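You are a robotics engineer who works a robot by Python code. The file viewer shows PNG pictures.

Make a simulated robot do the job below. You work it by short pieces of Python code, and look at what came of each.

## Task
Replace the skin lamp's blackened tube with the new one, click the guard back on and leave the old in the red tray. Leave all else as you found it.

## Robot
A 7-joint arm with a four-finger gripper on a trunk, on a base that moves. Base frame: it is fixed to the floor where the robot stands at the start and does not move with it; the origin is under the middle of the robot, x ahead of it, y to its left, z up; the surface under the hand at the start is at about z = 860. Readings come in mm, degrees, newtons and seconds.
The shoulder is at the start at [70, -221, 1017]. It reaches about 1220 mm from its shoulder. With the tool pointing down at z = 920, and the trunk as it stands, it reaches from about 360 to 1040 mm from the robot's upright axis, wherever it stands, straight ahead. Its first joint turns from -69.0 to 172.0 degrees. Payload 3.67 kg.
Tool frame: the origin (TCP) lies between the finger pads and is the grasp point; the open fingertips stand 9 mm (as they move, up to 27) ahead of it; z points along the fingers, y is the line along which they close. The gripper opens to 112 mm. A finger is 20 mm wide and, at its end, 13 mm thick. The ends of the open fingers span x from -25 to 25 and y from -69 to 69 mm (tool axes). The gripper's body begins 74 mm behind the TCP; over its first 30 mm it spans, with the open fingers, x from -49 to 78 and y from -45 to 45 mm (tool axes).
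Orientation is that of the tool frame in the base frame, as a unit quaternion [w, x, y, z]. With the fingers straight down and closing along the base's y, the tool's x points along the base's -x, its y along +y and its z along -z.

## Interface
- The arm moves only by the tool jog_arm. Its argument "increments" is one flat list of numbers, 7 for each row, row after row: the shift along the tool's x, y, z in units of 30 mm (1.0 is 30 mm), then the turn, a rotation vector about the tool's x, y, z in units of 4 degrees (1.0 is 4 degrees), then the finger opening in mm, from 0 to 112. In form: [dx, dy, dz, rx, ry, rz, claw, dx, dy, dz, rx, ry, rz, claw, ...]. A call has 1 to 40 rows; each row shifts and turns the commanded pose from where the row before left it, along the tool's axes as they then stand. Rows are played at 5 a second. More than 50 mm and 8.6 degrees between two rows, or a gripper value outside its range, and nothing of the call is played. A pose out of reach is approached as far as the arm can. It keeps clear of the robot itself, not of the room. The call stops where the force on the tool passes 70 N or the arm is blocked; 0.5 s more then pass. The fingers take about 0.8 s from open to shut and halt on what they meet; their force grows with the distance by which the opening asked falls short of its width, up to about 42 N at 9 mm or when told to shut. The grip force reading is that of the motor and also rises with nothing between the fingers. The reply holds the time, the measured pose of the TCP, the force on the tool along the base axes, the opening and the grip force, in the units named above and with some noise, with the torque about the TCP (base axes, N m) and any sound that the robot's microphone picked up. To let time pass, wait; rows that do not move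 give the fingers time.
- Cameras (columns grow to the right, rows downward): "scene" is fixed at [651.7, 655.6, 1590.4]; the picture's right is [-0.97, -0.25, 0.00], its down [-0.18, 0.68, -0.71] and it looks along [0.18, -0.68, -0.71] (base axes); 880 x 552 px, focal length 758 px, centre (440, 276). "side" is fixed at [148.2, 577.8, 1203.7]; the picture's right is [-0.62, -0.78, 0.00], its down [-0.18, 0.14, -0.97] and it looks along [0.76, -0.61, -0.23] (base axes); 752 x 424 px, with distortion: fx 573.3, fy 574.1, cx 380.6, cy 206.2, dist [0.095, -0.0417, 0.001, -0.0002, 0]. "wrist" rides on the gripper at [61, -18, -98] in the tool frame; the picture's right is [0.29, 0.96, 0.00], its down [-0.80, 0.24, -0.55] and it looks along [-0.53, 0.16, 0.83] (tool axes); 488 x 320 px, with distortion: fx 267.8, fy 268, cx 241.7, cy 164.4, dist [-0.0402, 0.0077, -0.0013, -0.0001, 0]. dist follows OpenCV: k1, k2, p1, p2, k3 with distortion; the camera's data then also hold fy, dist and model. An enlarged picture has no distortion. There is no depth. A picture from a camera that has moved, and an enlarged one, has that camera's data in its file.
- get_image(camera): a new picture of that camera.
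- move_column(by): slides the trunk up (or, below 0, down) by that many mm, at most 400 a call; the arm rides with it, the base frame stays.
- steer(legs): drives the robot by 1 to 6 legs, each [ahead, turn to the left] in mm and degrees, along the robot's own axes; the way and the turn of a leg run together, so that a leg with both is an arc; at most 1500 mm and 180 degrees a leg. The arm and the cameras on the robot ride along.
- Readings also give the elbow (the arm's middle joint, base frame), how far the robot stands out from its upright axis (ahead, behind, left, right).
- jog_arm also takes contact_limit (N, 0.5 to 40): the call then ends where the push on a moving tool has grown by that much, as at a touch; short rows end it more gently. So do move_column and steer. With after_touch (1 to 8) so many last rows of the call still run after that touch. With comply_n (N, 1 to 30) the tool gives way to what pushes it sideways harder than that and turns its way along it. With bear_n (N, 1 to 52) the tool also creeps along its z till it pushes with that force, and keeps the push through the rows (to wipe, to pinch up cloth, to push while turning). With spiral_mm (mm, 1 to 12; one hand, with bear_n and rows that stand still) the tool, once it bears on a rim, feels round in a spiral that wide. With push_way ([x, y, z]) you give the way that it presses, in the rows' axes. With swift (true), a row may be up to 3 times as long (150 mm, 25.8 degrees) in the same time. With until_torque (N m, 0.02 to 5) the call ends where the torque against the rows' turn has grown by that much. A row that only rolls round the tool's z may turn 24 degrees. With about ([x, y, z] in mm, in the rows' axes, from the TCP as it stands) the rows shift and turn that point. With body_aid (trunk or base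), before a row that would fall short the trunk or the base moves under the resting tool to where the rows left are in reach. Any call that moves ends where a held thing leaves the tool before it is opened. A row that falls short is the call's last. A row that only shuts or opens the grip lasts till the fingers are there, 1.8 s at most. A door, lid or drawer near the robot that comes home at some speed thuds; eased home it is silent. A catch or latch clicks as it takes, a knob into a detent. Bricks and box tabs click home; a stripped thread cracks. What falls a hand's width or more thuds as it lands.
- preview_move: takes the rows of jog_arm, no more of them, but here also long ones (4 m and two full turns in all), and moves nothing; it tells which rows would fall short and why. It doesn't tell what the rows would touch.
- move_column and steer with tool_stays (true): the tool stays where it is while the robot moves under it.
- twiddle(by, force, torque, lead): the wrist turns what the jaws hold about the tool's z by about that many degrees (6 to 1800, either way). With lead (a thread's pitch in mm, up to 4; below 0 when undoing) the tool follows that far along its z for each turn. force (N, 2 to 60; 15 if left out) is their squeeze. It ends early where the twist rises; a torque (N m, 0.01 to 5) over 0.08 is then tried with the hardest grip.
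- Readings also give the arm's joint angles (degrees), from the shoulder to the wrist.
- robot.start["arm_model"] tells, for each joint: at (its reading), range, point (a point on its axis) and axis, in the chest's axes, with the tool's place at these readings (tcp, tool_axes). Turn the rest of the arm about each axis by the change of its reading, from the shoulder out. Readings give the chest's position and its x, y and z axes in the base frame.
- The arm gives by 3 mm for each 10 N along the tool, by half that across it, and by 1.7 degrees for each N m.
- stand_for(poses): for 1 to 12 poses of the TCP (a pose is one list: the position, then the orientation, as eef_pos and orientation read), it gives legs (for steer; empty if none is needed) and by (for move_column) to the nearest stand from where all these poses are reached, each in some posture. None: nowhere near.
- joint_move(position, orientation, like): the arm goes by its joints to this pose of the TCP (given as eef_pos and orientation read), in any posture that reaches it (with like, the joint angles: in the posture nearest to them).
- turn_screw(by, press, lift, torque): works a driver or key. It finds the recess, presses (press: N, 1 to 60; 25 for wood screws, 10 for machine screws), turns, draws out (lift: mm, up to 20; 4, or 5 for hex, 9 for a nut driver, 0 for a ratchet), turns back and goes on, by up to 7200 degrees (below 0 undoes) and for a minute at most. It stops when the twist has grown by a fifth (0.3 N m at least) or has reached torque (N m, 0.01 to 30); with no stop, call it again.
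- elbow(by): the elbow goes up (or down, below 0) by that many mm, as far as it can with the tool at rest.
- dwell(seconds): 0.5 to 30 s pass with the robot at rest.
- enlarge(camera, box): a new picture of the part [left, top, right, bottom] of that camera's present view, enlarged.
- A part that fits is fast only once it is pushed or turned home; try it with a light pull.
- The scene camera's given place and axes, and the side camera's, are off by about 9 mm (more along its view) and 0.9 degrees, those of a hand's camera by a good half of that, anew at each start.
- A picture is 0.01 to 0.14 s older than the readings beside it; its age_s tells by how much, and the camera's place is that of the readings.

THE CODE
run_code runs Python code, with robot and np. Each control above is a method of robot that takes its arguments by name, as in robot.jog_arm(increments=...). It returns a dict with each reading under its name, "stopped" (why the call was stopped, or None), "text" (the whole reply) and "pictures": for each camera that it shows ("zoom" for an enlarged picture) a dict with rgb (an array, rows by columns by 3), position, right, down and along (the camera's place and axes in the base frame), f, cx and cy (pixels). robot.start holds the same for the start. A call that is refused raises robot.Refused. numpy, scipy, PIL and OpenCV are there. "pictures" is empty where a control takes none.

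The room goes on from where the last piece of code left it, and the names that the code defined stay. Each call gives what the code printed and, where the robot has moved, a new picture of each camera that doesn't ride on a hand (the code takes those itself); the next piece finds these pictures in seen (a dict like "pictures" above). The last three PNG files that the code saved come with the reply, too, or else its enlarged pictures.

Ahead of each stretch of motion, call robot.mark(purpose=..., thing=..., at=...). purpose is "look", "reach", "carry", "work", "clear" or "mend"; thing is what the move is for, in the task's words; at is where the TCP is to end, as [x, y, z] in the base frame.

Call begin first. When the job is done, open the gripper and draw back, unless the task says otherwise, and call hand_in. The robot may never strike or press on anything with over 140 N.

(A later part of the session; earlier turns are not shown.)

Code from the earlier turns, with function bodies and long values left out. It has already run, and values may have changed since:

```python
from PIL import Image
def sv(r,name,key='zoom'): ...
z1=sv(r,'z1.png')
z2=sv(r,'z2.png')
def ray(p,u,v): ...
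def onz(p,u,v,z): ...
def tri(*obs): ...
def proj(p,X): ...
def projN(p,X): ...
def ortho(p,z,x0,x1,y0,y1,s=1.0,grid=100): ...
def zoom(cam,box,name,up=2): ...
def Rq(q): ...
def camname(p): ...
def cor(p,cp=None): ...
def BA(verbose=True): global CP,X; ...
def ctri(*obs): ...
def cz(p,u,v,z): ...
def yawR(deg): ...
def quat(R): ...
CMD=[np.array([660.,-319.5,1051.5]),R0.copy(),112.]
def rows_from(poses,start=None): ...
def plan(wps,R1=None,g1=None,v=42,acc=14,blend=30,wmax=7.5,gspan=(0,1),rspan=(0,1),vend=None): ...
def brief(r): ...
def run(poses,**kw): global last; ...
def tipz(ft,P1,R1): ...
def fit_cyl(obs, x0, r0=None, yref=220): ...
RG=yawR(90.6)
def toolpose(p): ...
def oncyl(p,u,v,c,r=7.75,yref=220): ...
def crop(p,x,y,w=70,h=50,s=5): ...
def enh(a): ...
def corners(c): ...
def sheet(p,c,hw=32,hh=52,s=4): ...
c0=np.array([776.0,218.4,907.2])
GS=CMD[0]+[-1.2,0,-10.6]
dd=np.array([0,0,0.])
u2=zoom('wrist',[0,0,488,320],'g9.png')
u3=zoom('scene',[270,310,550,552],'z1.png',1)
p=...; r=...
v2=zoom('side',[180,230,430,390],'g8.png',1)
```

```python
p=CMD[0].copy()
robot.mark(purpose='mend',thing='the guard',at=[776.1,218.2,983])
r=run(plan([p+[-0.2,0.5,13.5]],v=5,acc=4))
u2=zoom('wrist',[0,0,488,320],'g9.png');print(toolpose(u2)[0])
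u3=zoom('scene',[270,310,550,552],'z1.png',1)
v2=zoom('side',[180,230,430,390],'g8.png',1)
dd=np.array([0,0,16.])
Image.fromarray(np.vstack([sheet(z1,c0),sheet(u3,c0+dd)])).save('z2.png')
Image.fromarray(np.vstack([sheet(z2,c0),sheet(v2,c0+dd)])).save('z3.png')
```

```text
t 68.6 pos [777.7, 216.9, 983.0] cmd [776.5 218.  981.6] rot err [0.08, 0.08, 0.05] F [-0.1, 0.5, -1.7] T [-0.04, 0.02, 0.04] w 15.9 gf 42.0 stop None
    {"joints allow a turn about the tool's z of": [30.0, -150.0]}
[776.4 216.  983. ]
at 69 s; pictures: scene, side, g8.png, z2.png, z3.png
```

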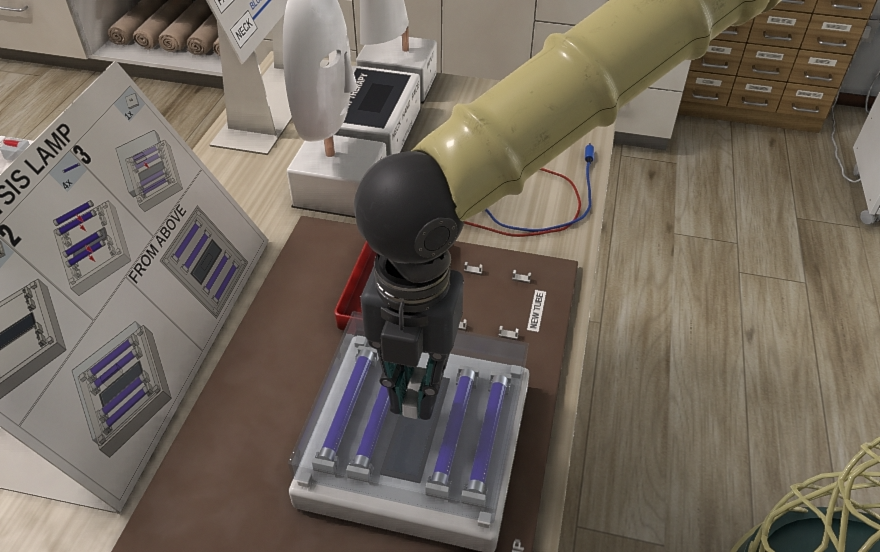

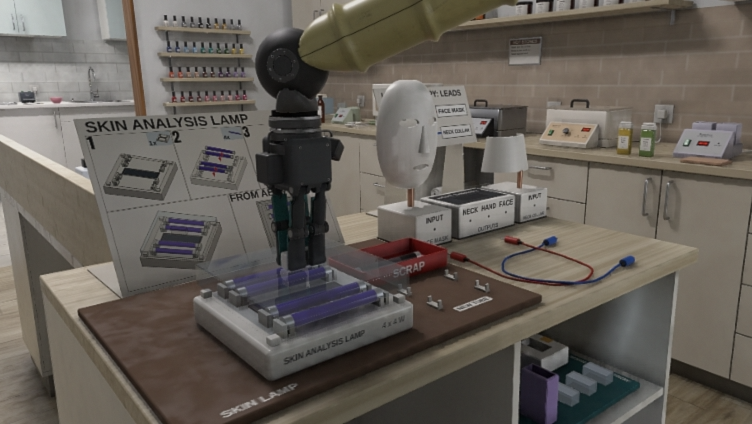

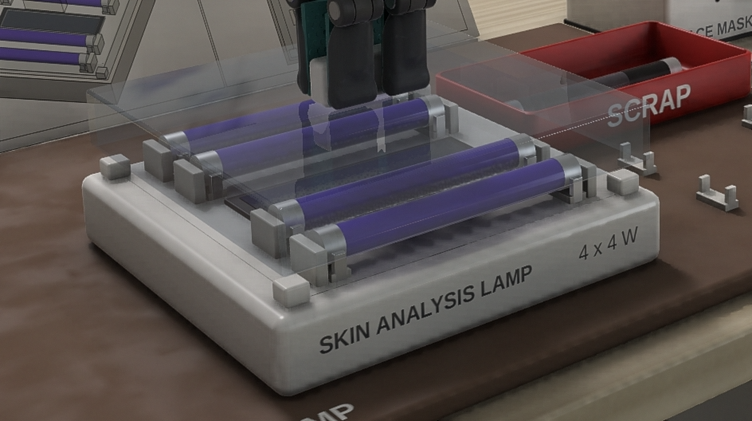

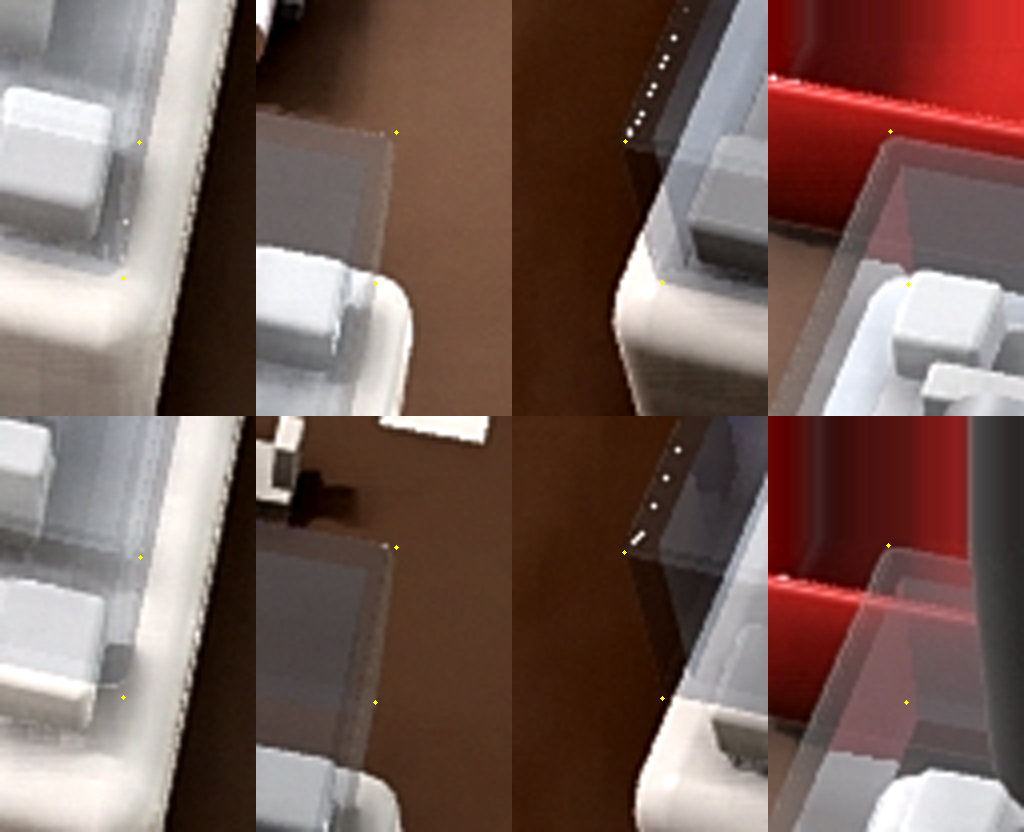

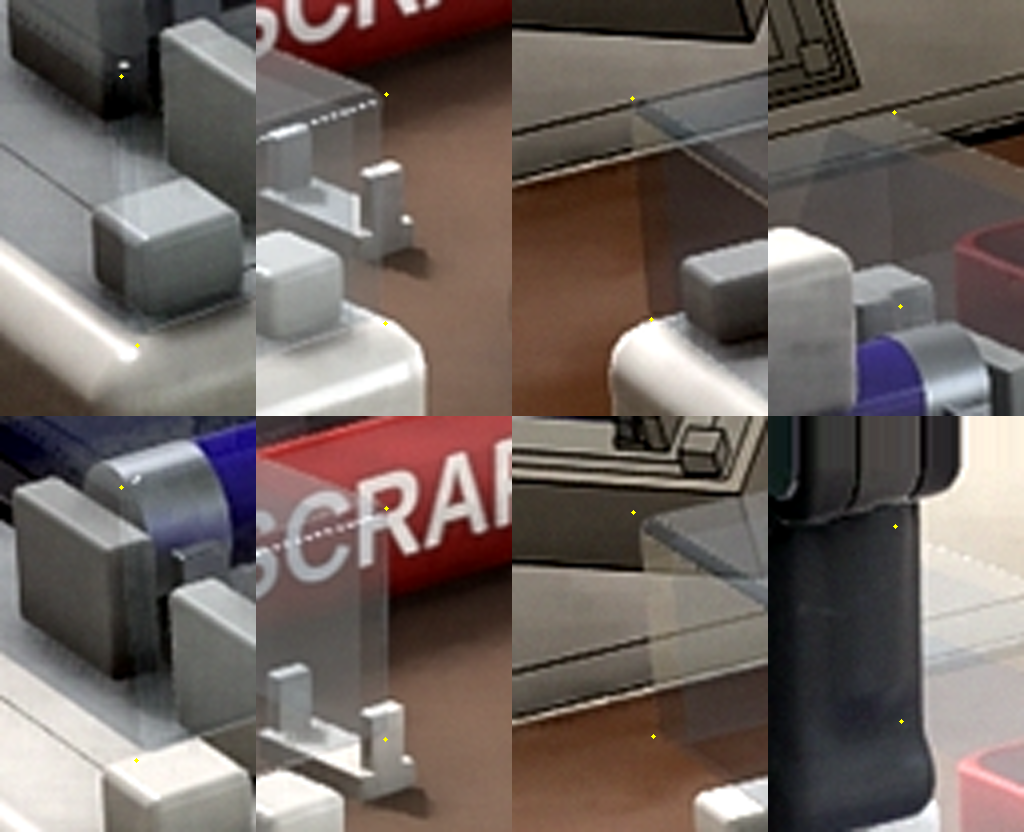

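```python
GS=CMD[0]+[-0.3,1.2,-16]
robot.mark(purpose='work',thing='the guard',at=[775.8,218.5,966.9])
r=run([(GS+[0,0,dz],RG,4) for dz in(14,11,9,7,5,3,1.5,0,-1.5,-3)],contact_limit=5)
if r['eef_pos'][2]<971:
    CMD[1]=RG;p=CMD[0].copy()
    r=run([(p+[0,0,-dz],RG,4) for dz in np.arange(1.8,20,1.8)],contact_limit=30)
u3=zoom('scene',[270,310,550,552],'z1.png',1)
v2=zoom('side',[180,230,430,390],'g8.png',1)
Image.fromarray(np.vstack([sheet(z1,c0),sheet(u3,c0)])).save('z2.png')
Image.fromarray(np.vstack([sheet(z2,c0),sheet(v2,c0)])).save('z3.png')
```

```text
t 71.3 pos [777.0, 217.2, 966.7] cmd [777.  217.2 966.7] rot err [0.0, 0.0, 0.0] F [-0.2, -0.4, -1.6] T [-0.45, 0.11, -0.15] w 15.9 gf 42.0 stop stopped in row 10: the force on the tool changed by as much as was asked; the commanded pose now lies on the row's line, as far along as the tool got
    {"joints allow a turn about the tool's z of": [30.0, -150.0], 'heard': 'snap', 'stopped in row 10': "the force on the tool changed by as much as was asked; the commanded pose now lies on the row's line, as far along as the tool got"}
t 73.8 pos [776.9, 217.3, 966.7] cmd [776.9 217.3 966.7] rot err [0.0, 0.0, 0.0] F [-0.2, -1.6, 1.6] T [-0.03, -0.15, 0.07] w 15.9 gf 41.8 stop stopped in row 10: the force on the tool changed by as much as was asked; the commanded pose now lies on the row's line, as far along as the tool got
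    {"joints allow a turn about the tool's z of": [30.0, -150.0], 'stopped in row 10': "the force on the tool changed by as much as was asked; the commanded pose now lies on the row's line, as far along as the tool got"}
at 74 s; pictures: scene, side, g8.png, z2.png, z3.png
```

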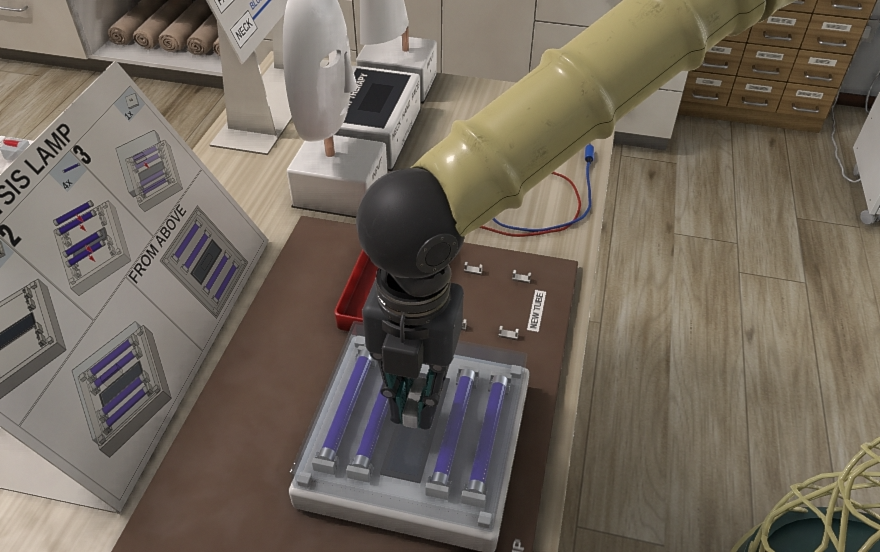

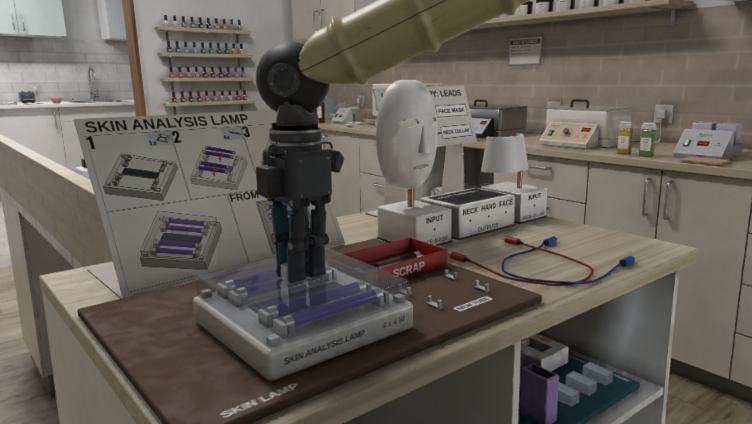

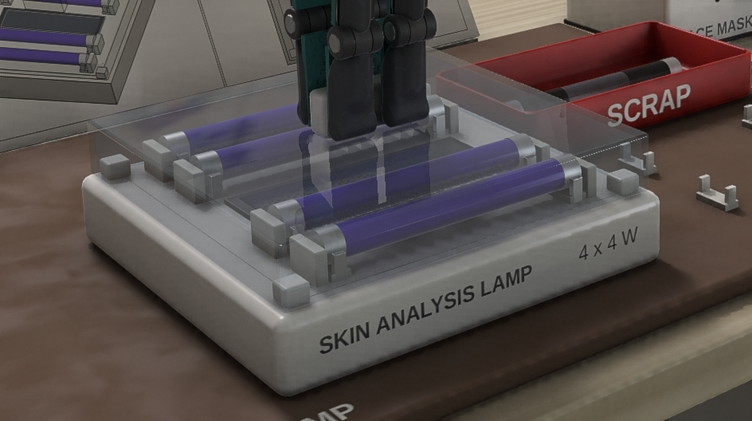

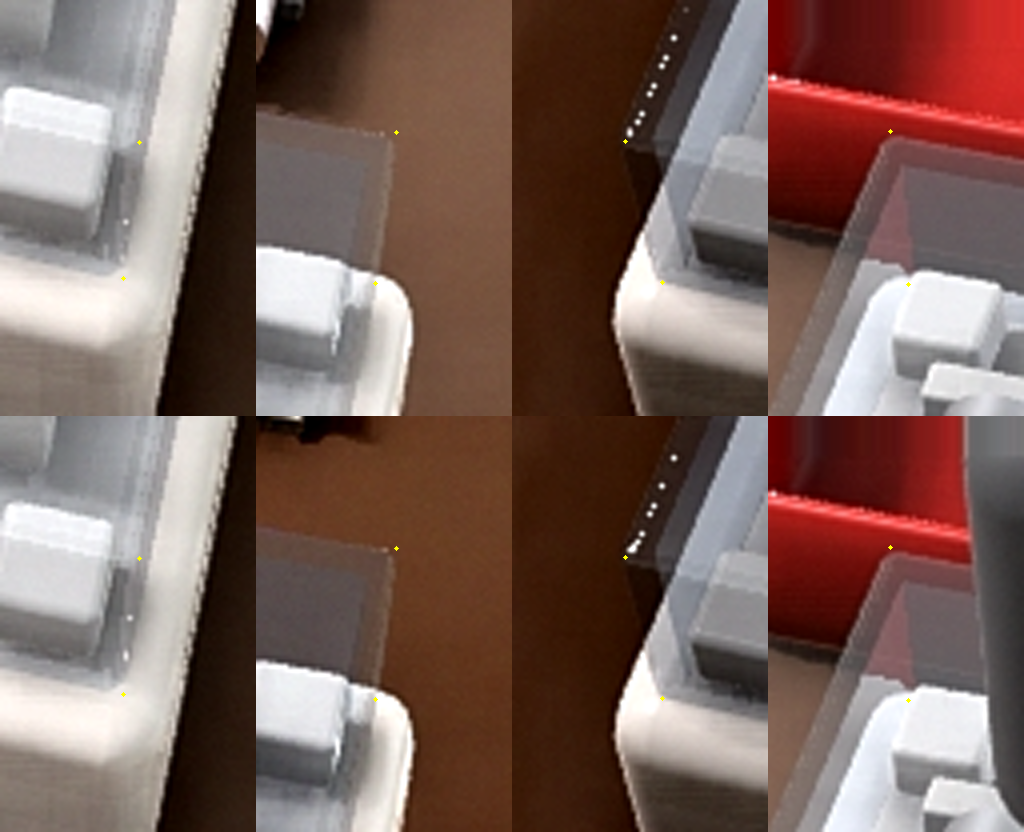

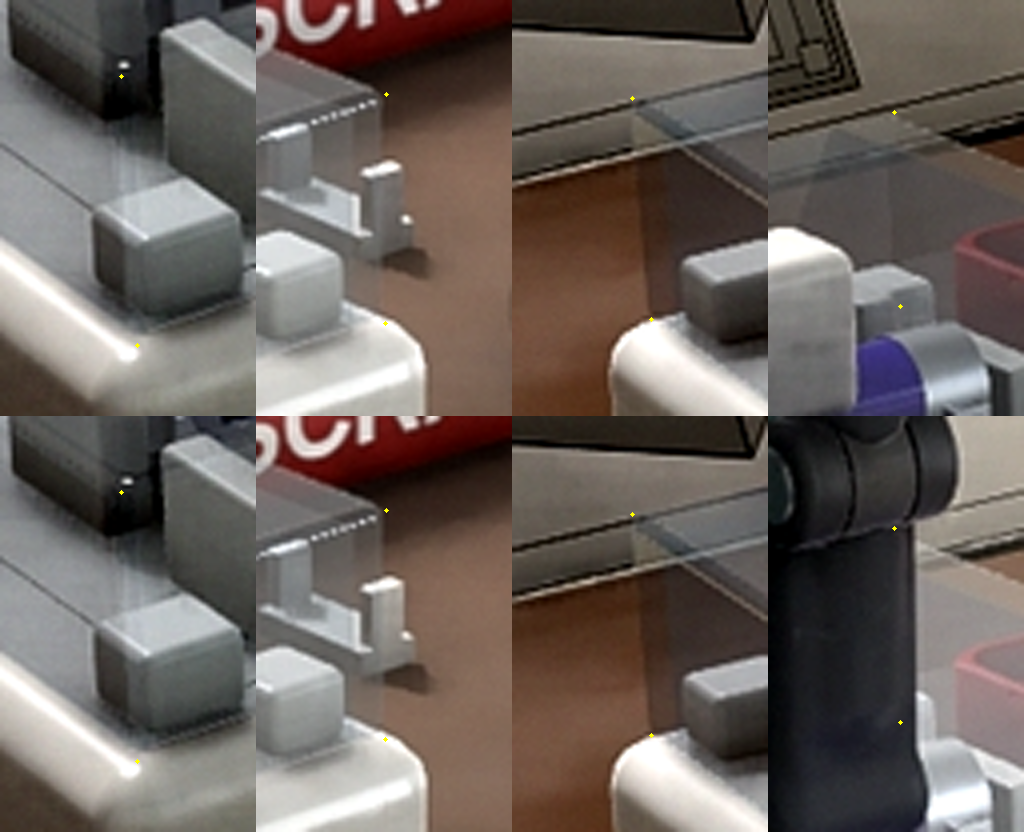

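```python
CMD[1]=RG;p=CMD[0].copy()
robot.mark(purpose='work',thing='the guard',at=(p+[0,0,2.5]).tolist())
r=run([(p+[0,0,dz],RG,4) for dz in(1.3,2.5,2.5,2.5,2.5)])
v2=zoom('side',[180,230,430,390],'g8.png',1)
Image.fromarray(np.vstack([sheet(z2,c0),sheet(v2,c0)])).save('z3.png')
```

```text
t 74.8 pos [777.0, 217.3, 966.7] cmd [776.9 217.3 969.2] rot err [-0.08, 0.08, -0.03] F [0.0, -2.1, -3.9] T [-0.6, 0.0, -0.27] w 15.9 gf 42.1 stop None
    {'mean force': [-0.5, -3.28, -4.36], "joints allow a turn about the tool's z of": [30.0, -150.0]}
at 75 s; pictures: scene, side, g8.png, z3.png
```

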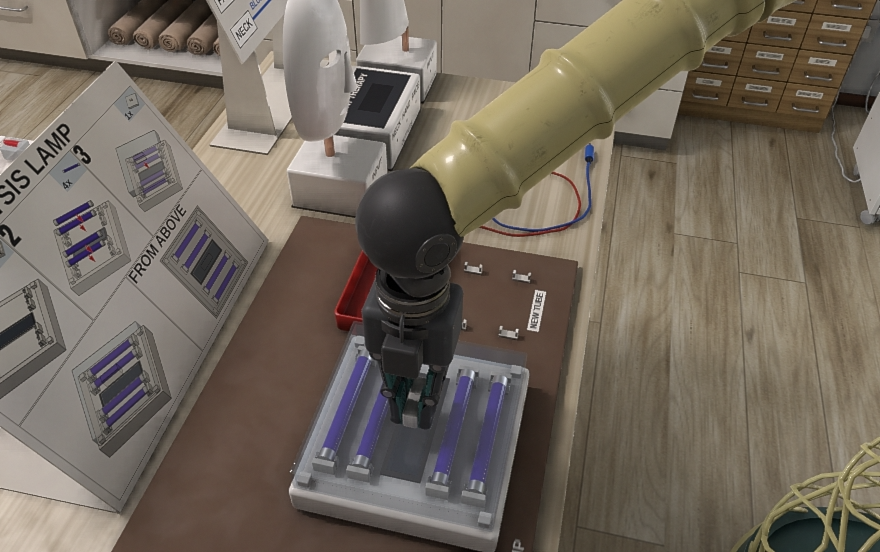

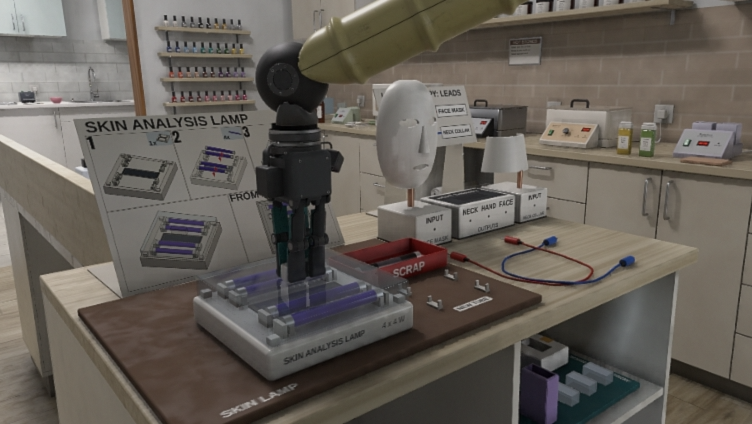

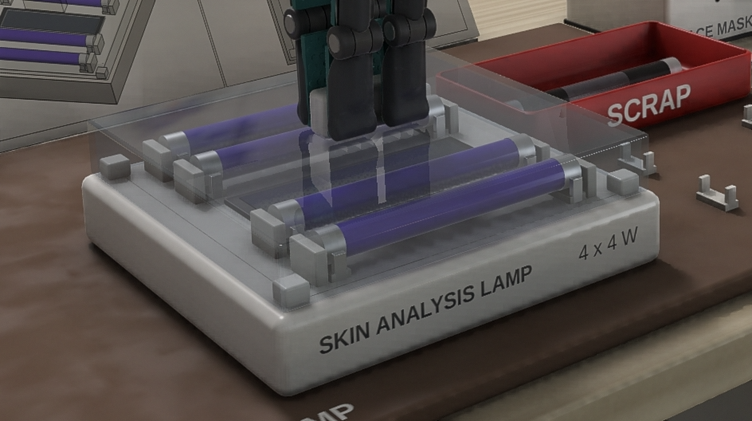

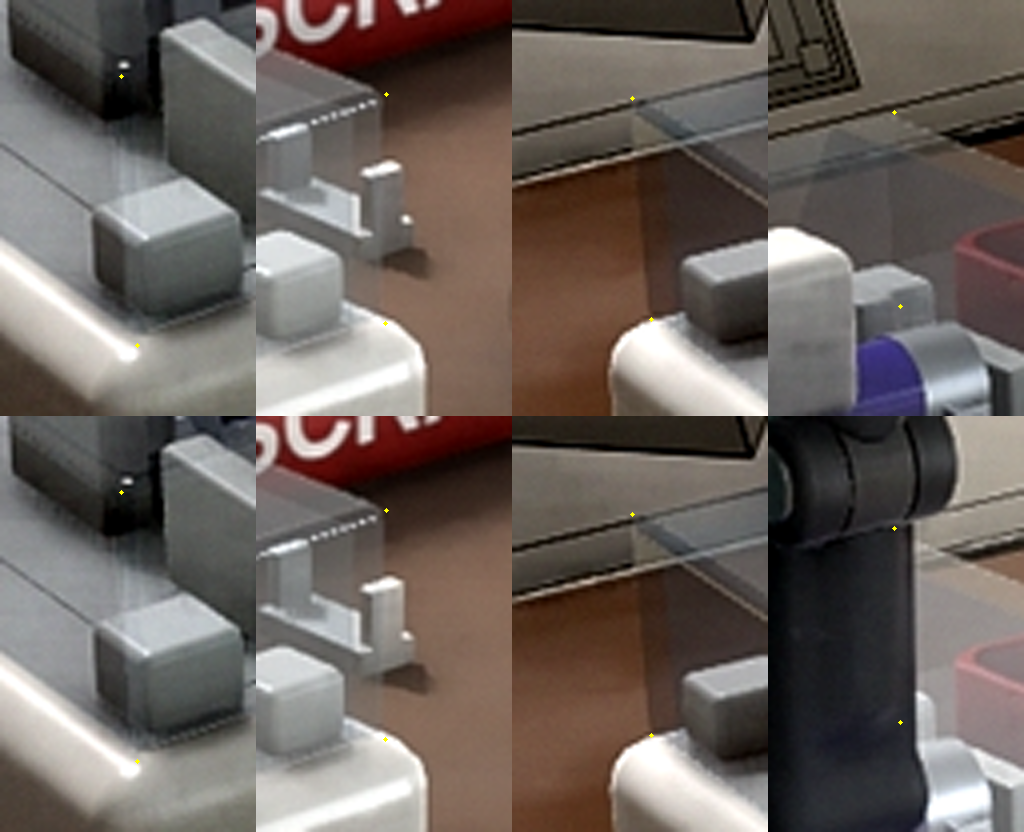

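```python
p=CMD[0]+[0,0,-2.0]
END=[680,110,1075]
robot.mark(purpose='clear',thing='the guard',at=END)
r=run([(p,RG,4),(p,RG,36)])
if not r.get('heard'):
    r=run(plan([p+[0,0,75],END],g1=112,blend=[35],gspan=(.15,1),v=36,acc=11))
y1=zoom('scene',[270,310,550,552],'z1.png',1)
y2=zoom('side',[180,230,430,390],'g8.png',1)
Image.fromarray(np.vstack([z2['rgb'],y2['rgb']])).save('z2.png')
y3=zoom('scene',[300,70,640,345],'z3.png',1)
Image.fromarray(y1['rgb']).save('z1.png')
```

```text
t 76.1 pos [775.9, 217.0, 963.8] cmd [776.9 217.3 967.2] rot err [0.08, 0.08, 0.05] F [-0.4, -0.2, 0.9] T [0.01, -0.01, -0.01] w 35.7 gf 0.0 stop None
    {"joints allow a turn about the tool's z of": [30.0, -150.0]}
t 78.5 pos [679.3, 108.0, 1075.1] cmd [ 680.  110. 1075.] rot err [0.16, 0.16, 0.05] F [0.0, 0.3, -0.1] T [0.01, 0.02, 0.01] w 112.1 gf 0.0 stop None
    {"joints allow a turn about the tool's z of": [80.0, -150.0]}
at 79 s; pictures: scene, side, z2.png, z3.png, z1.png
```

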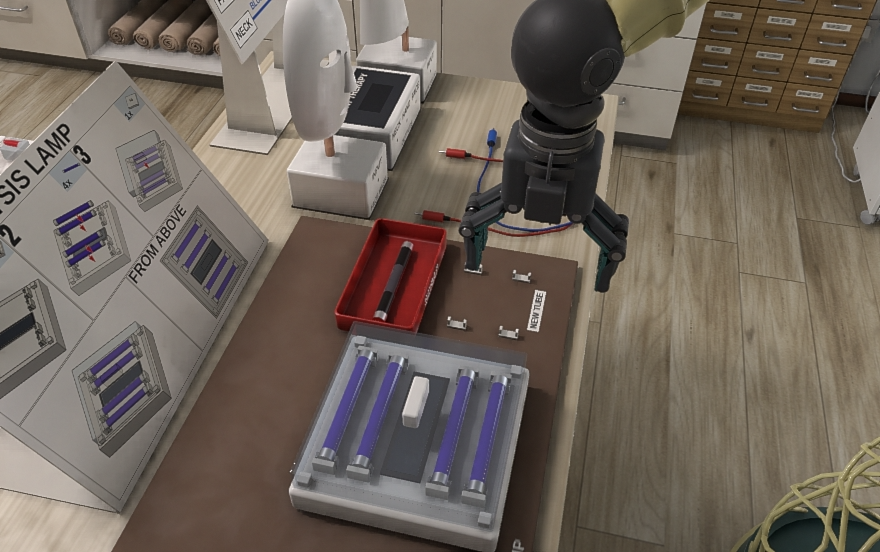

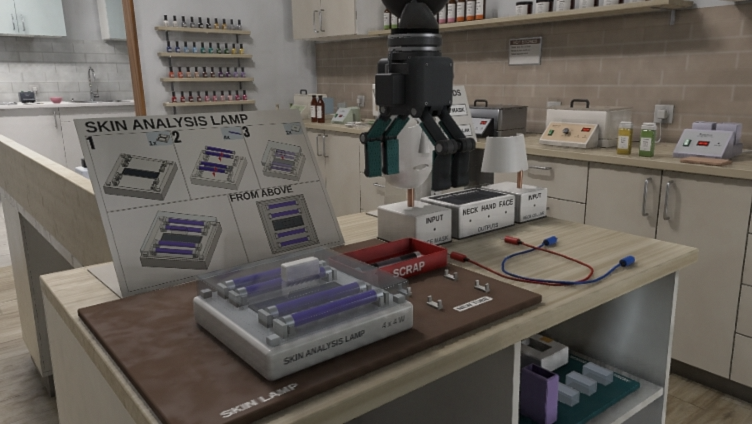

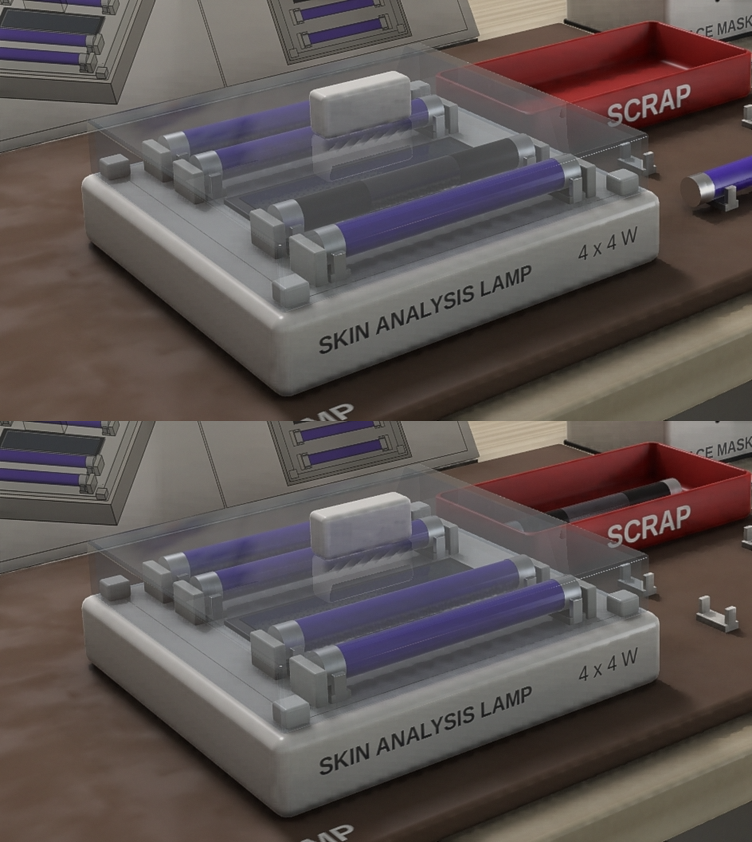

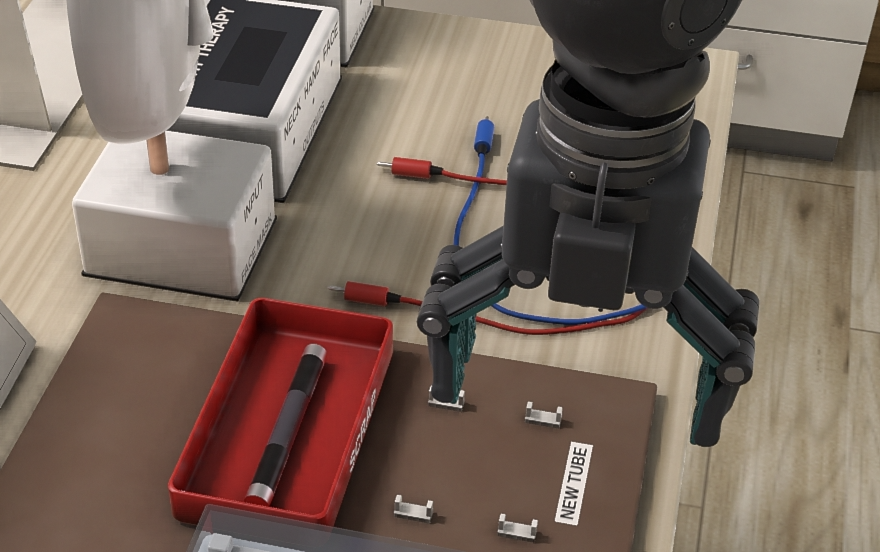

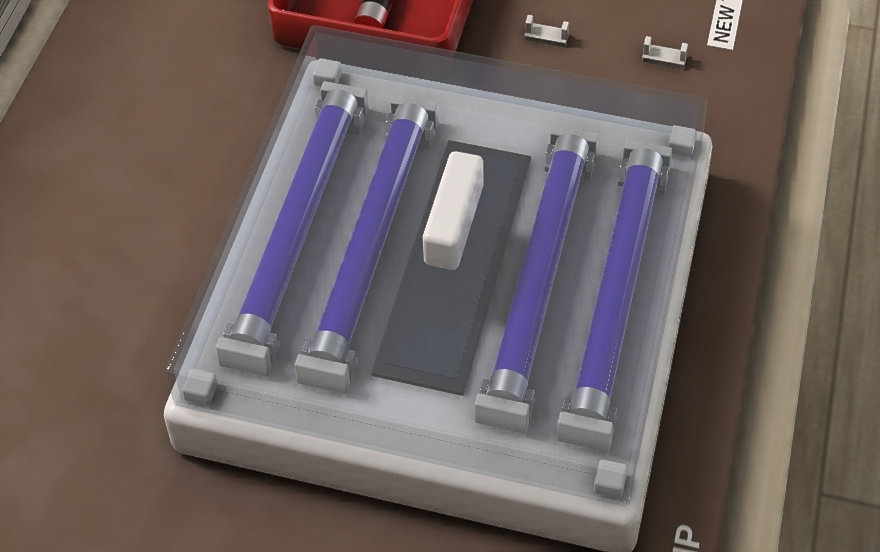

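Request:
hand_in()

```text
Handed in.
```

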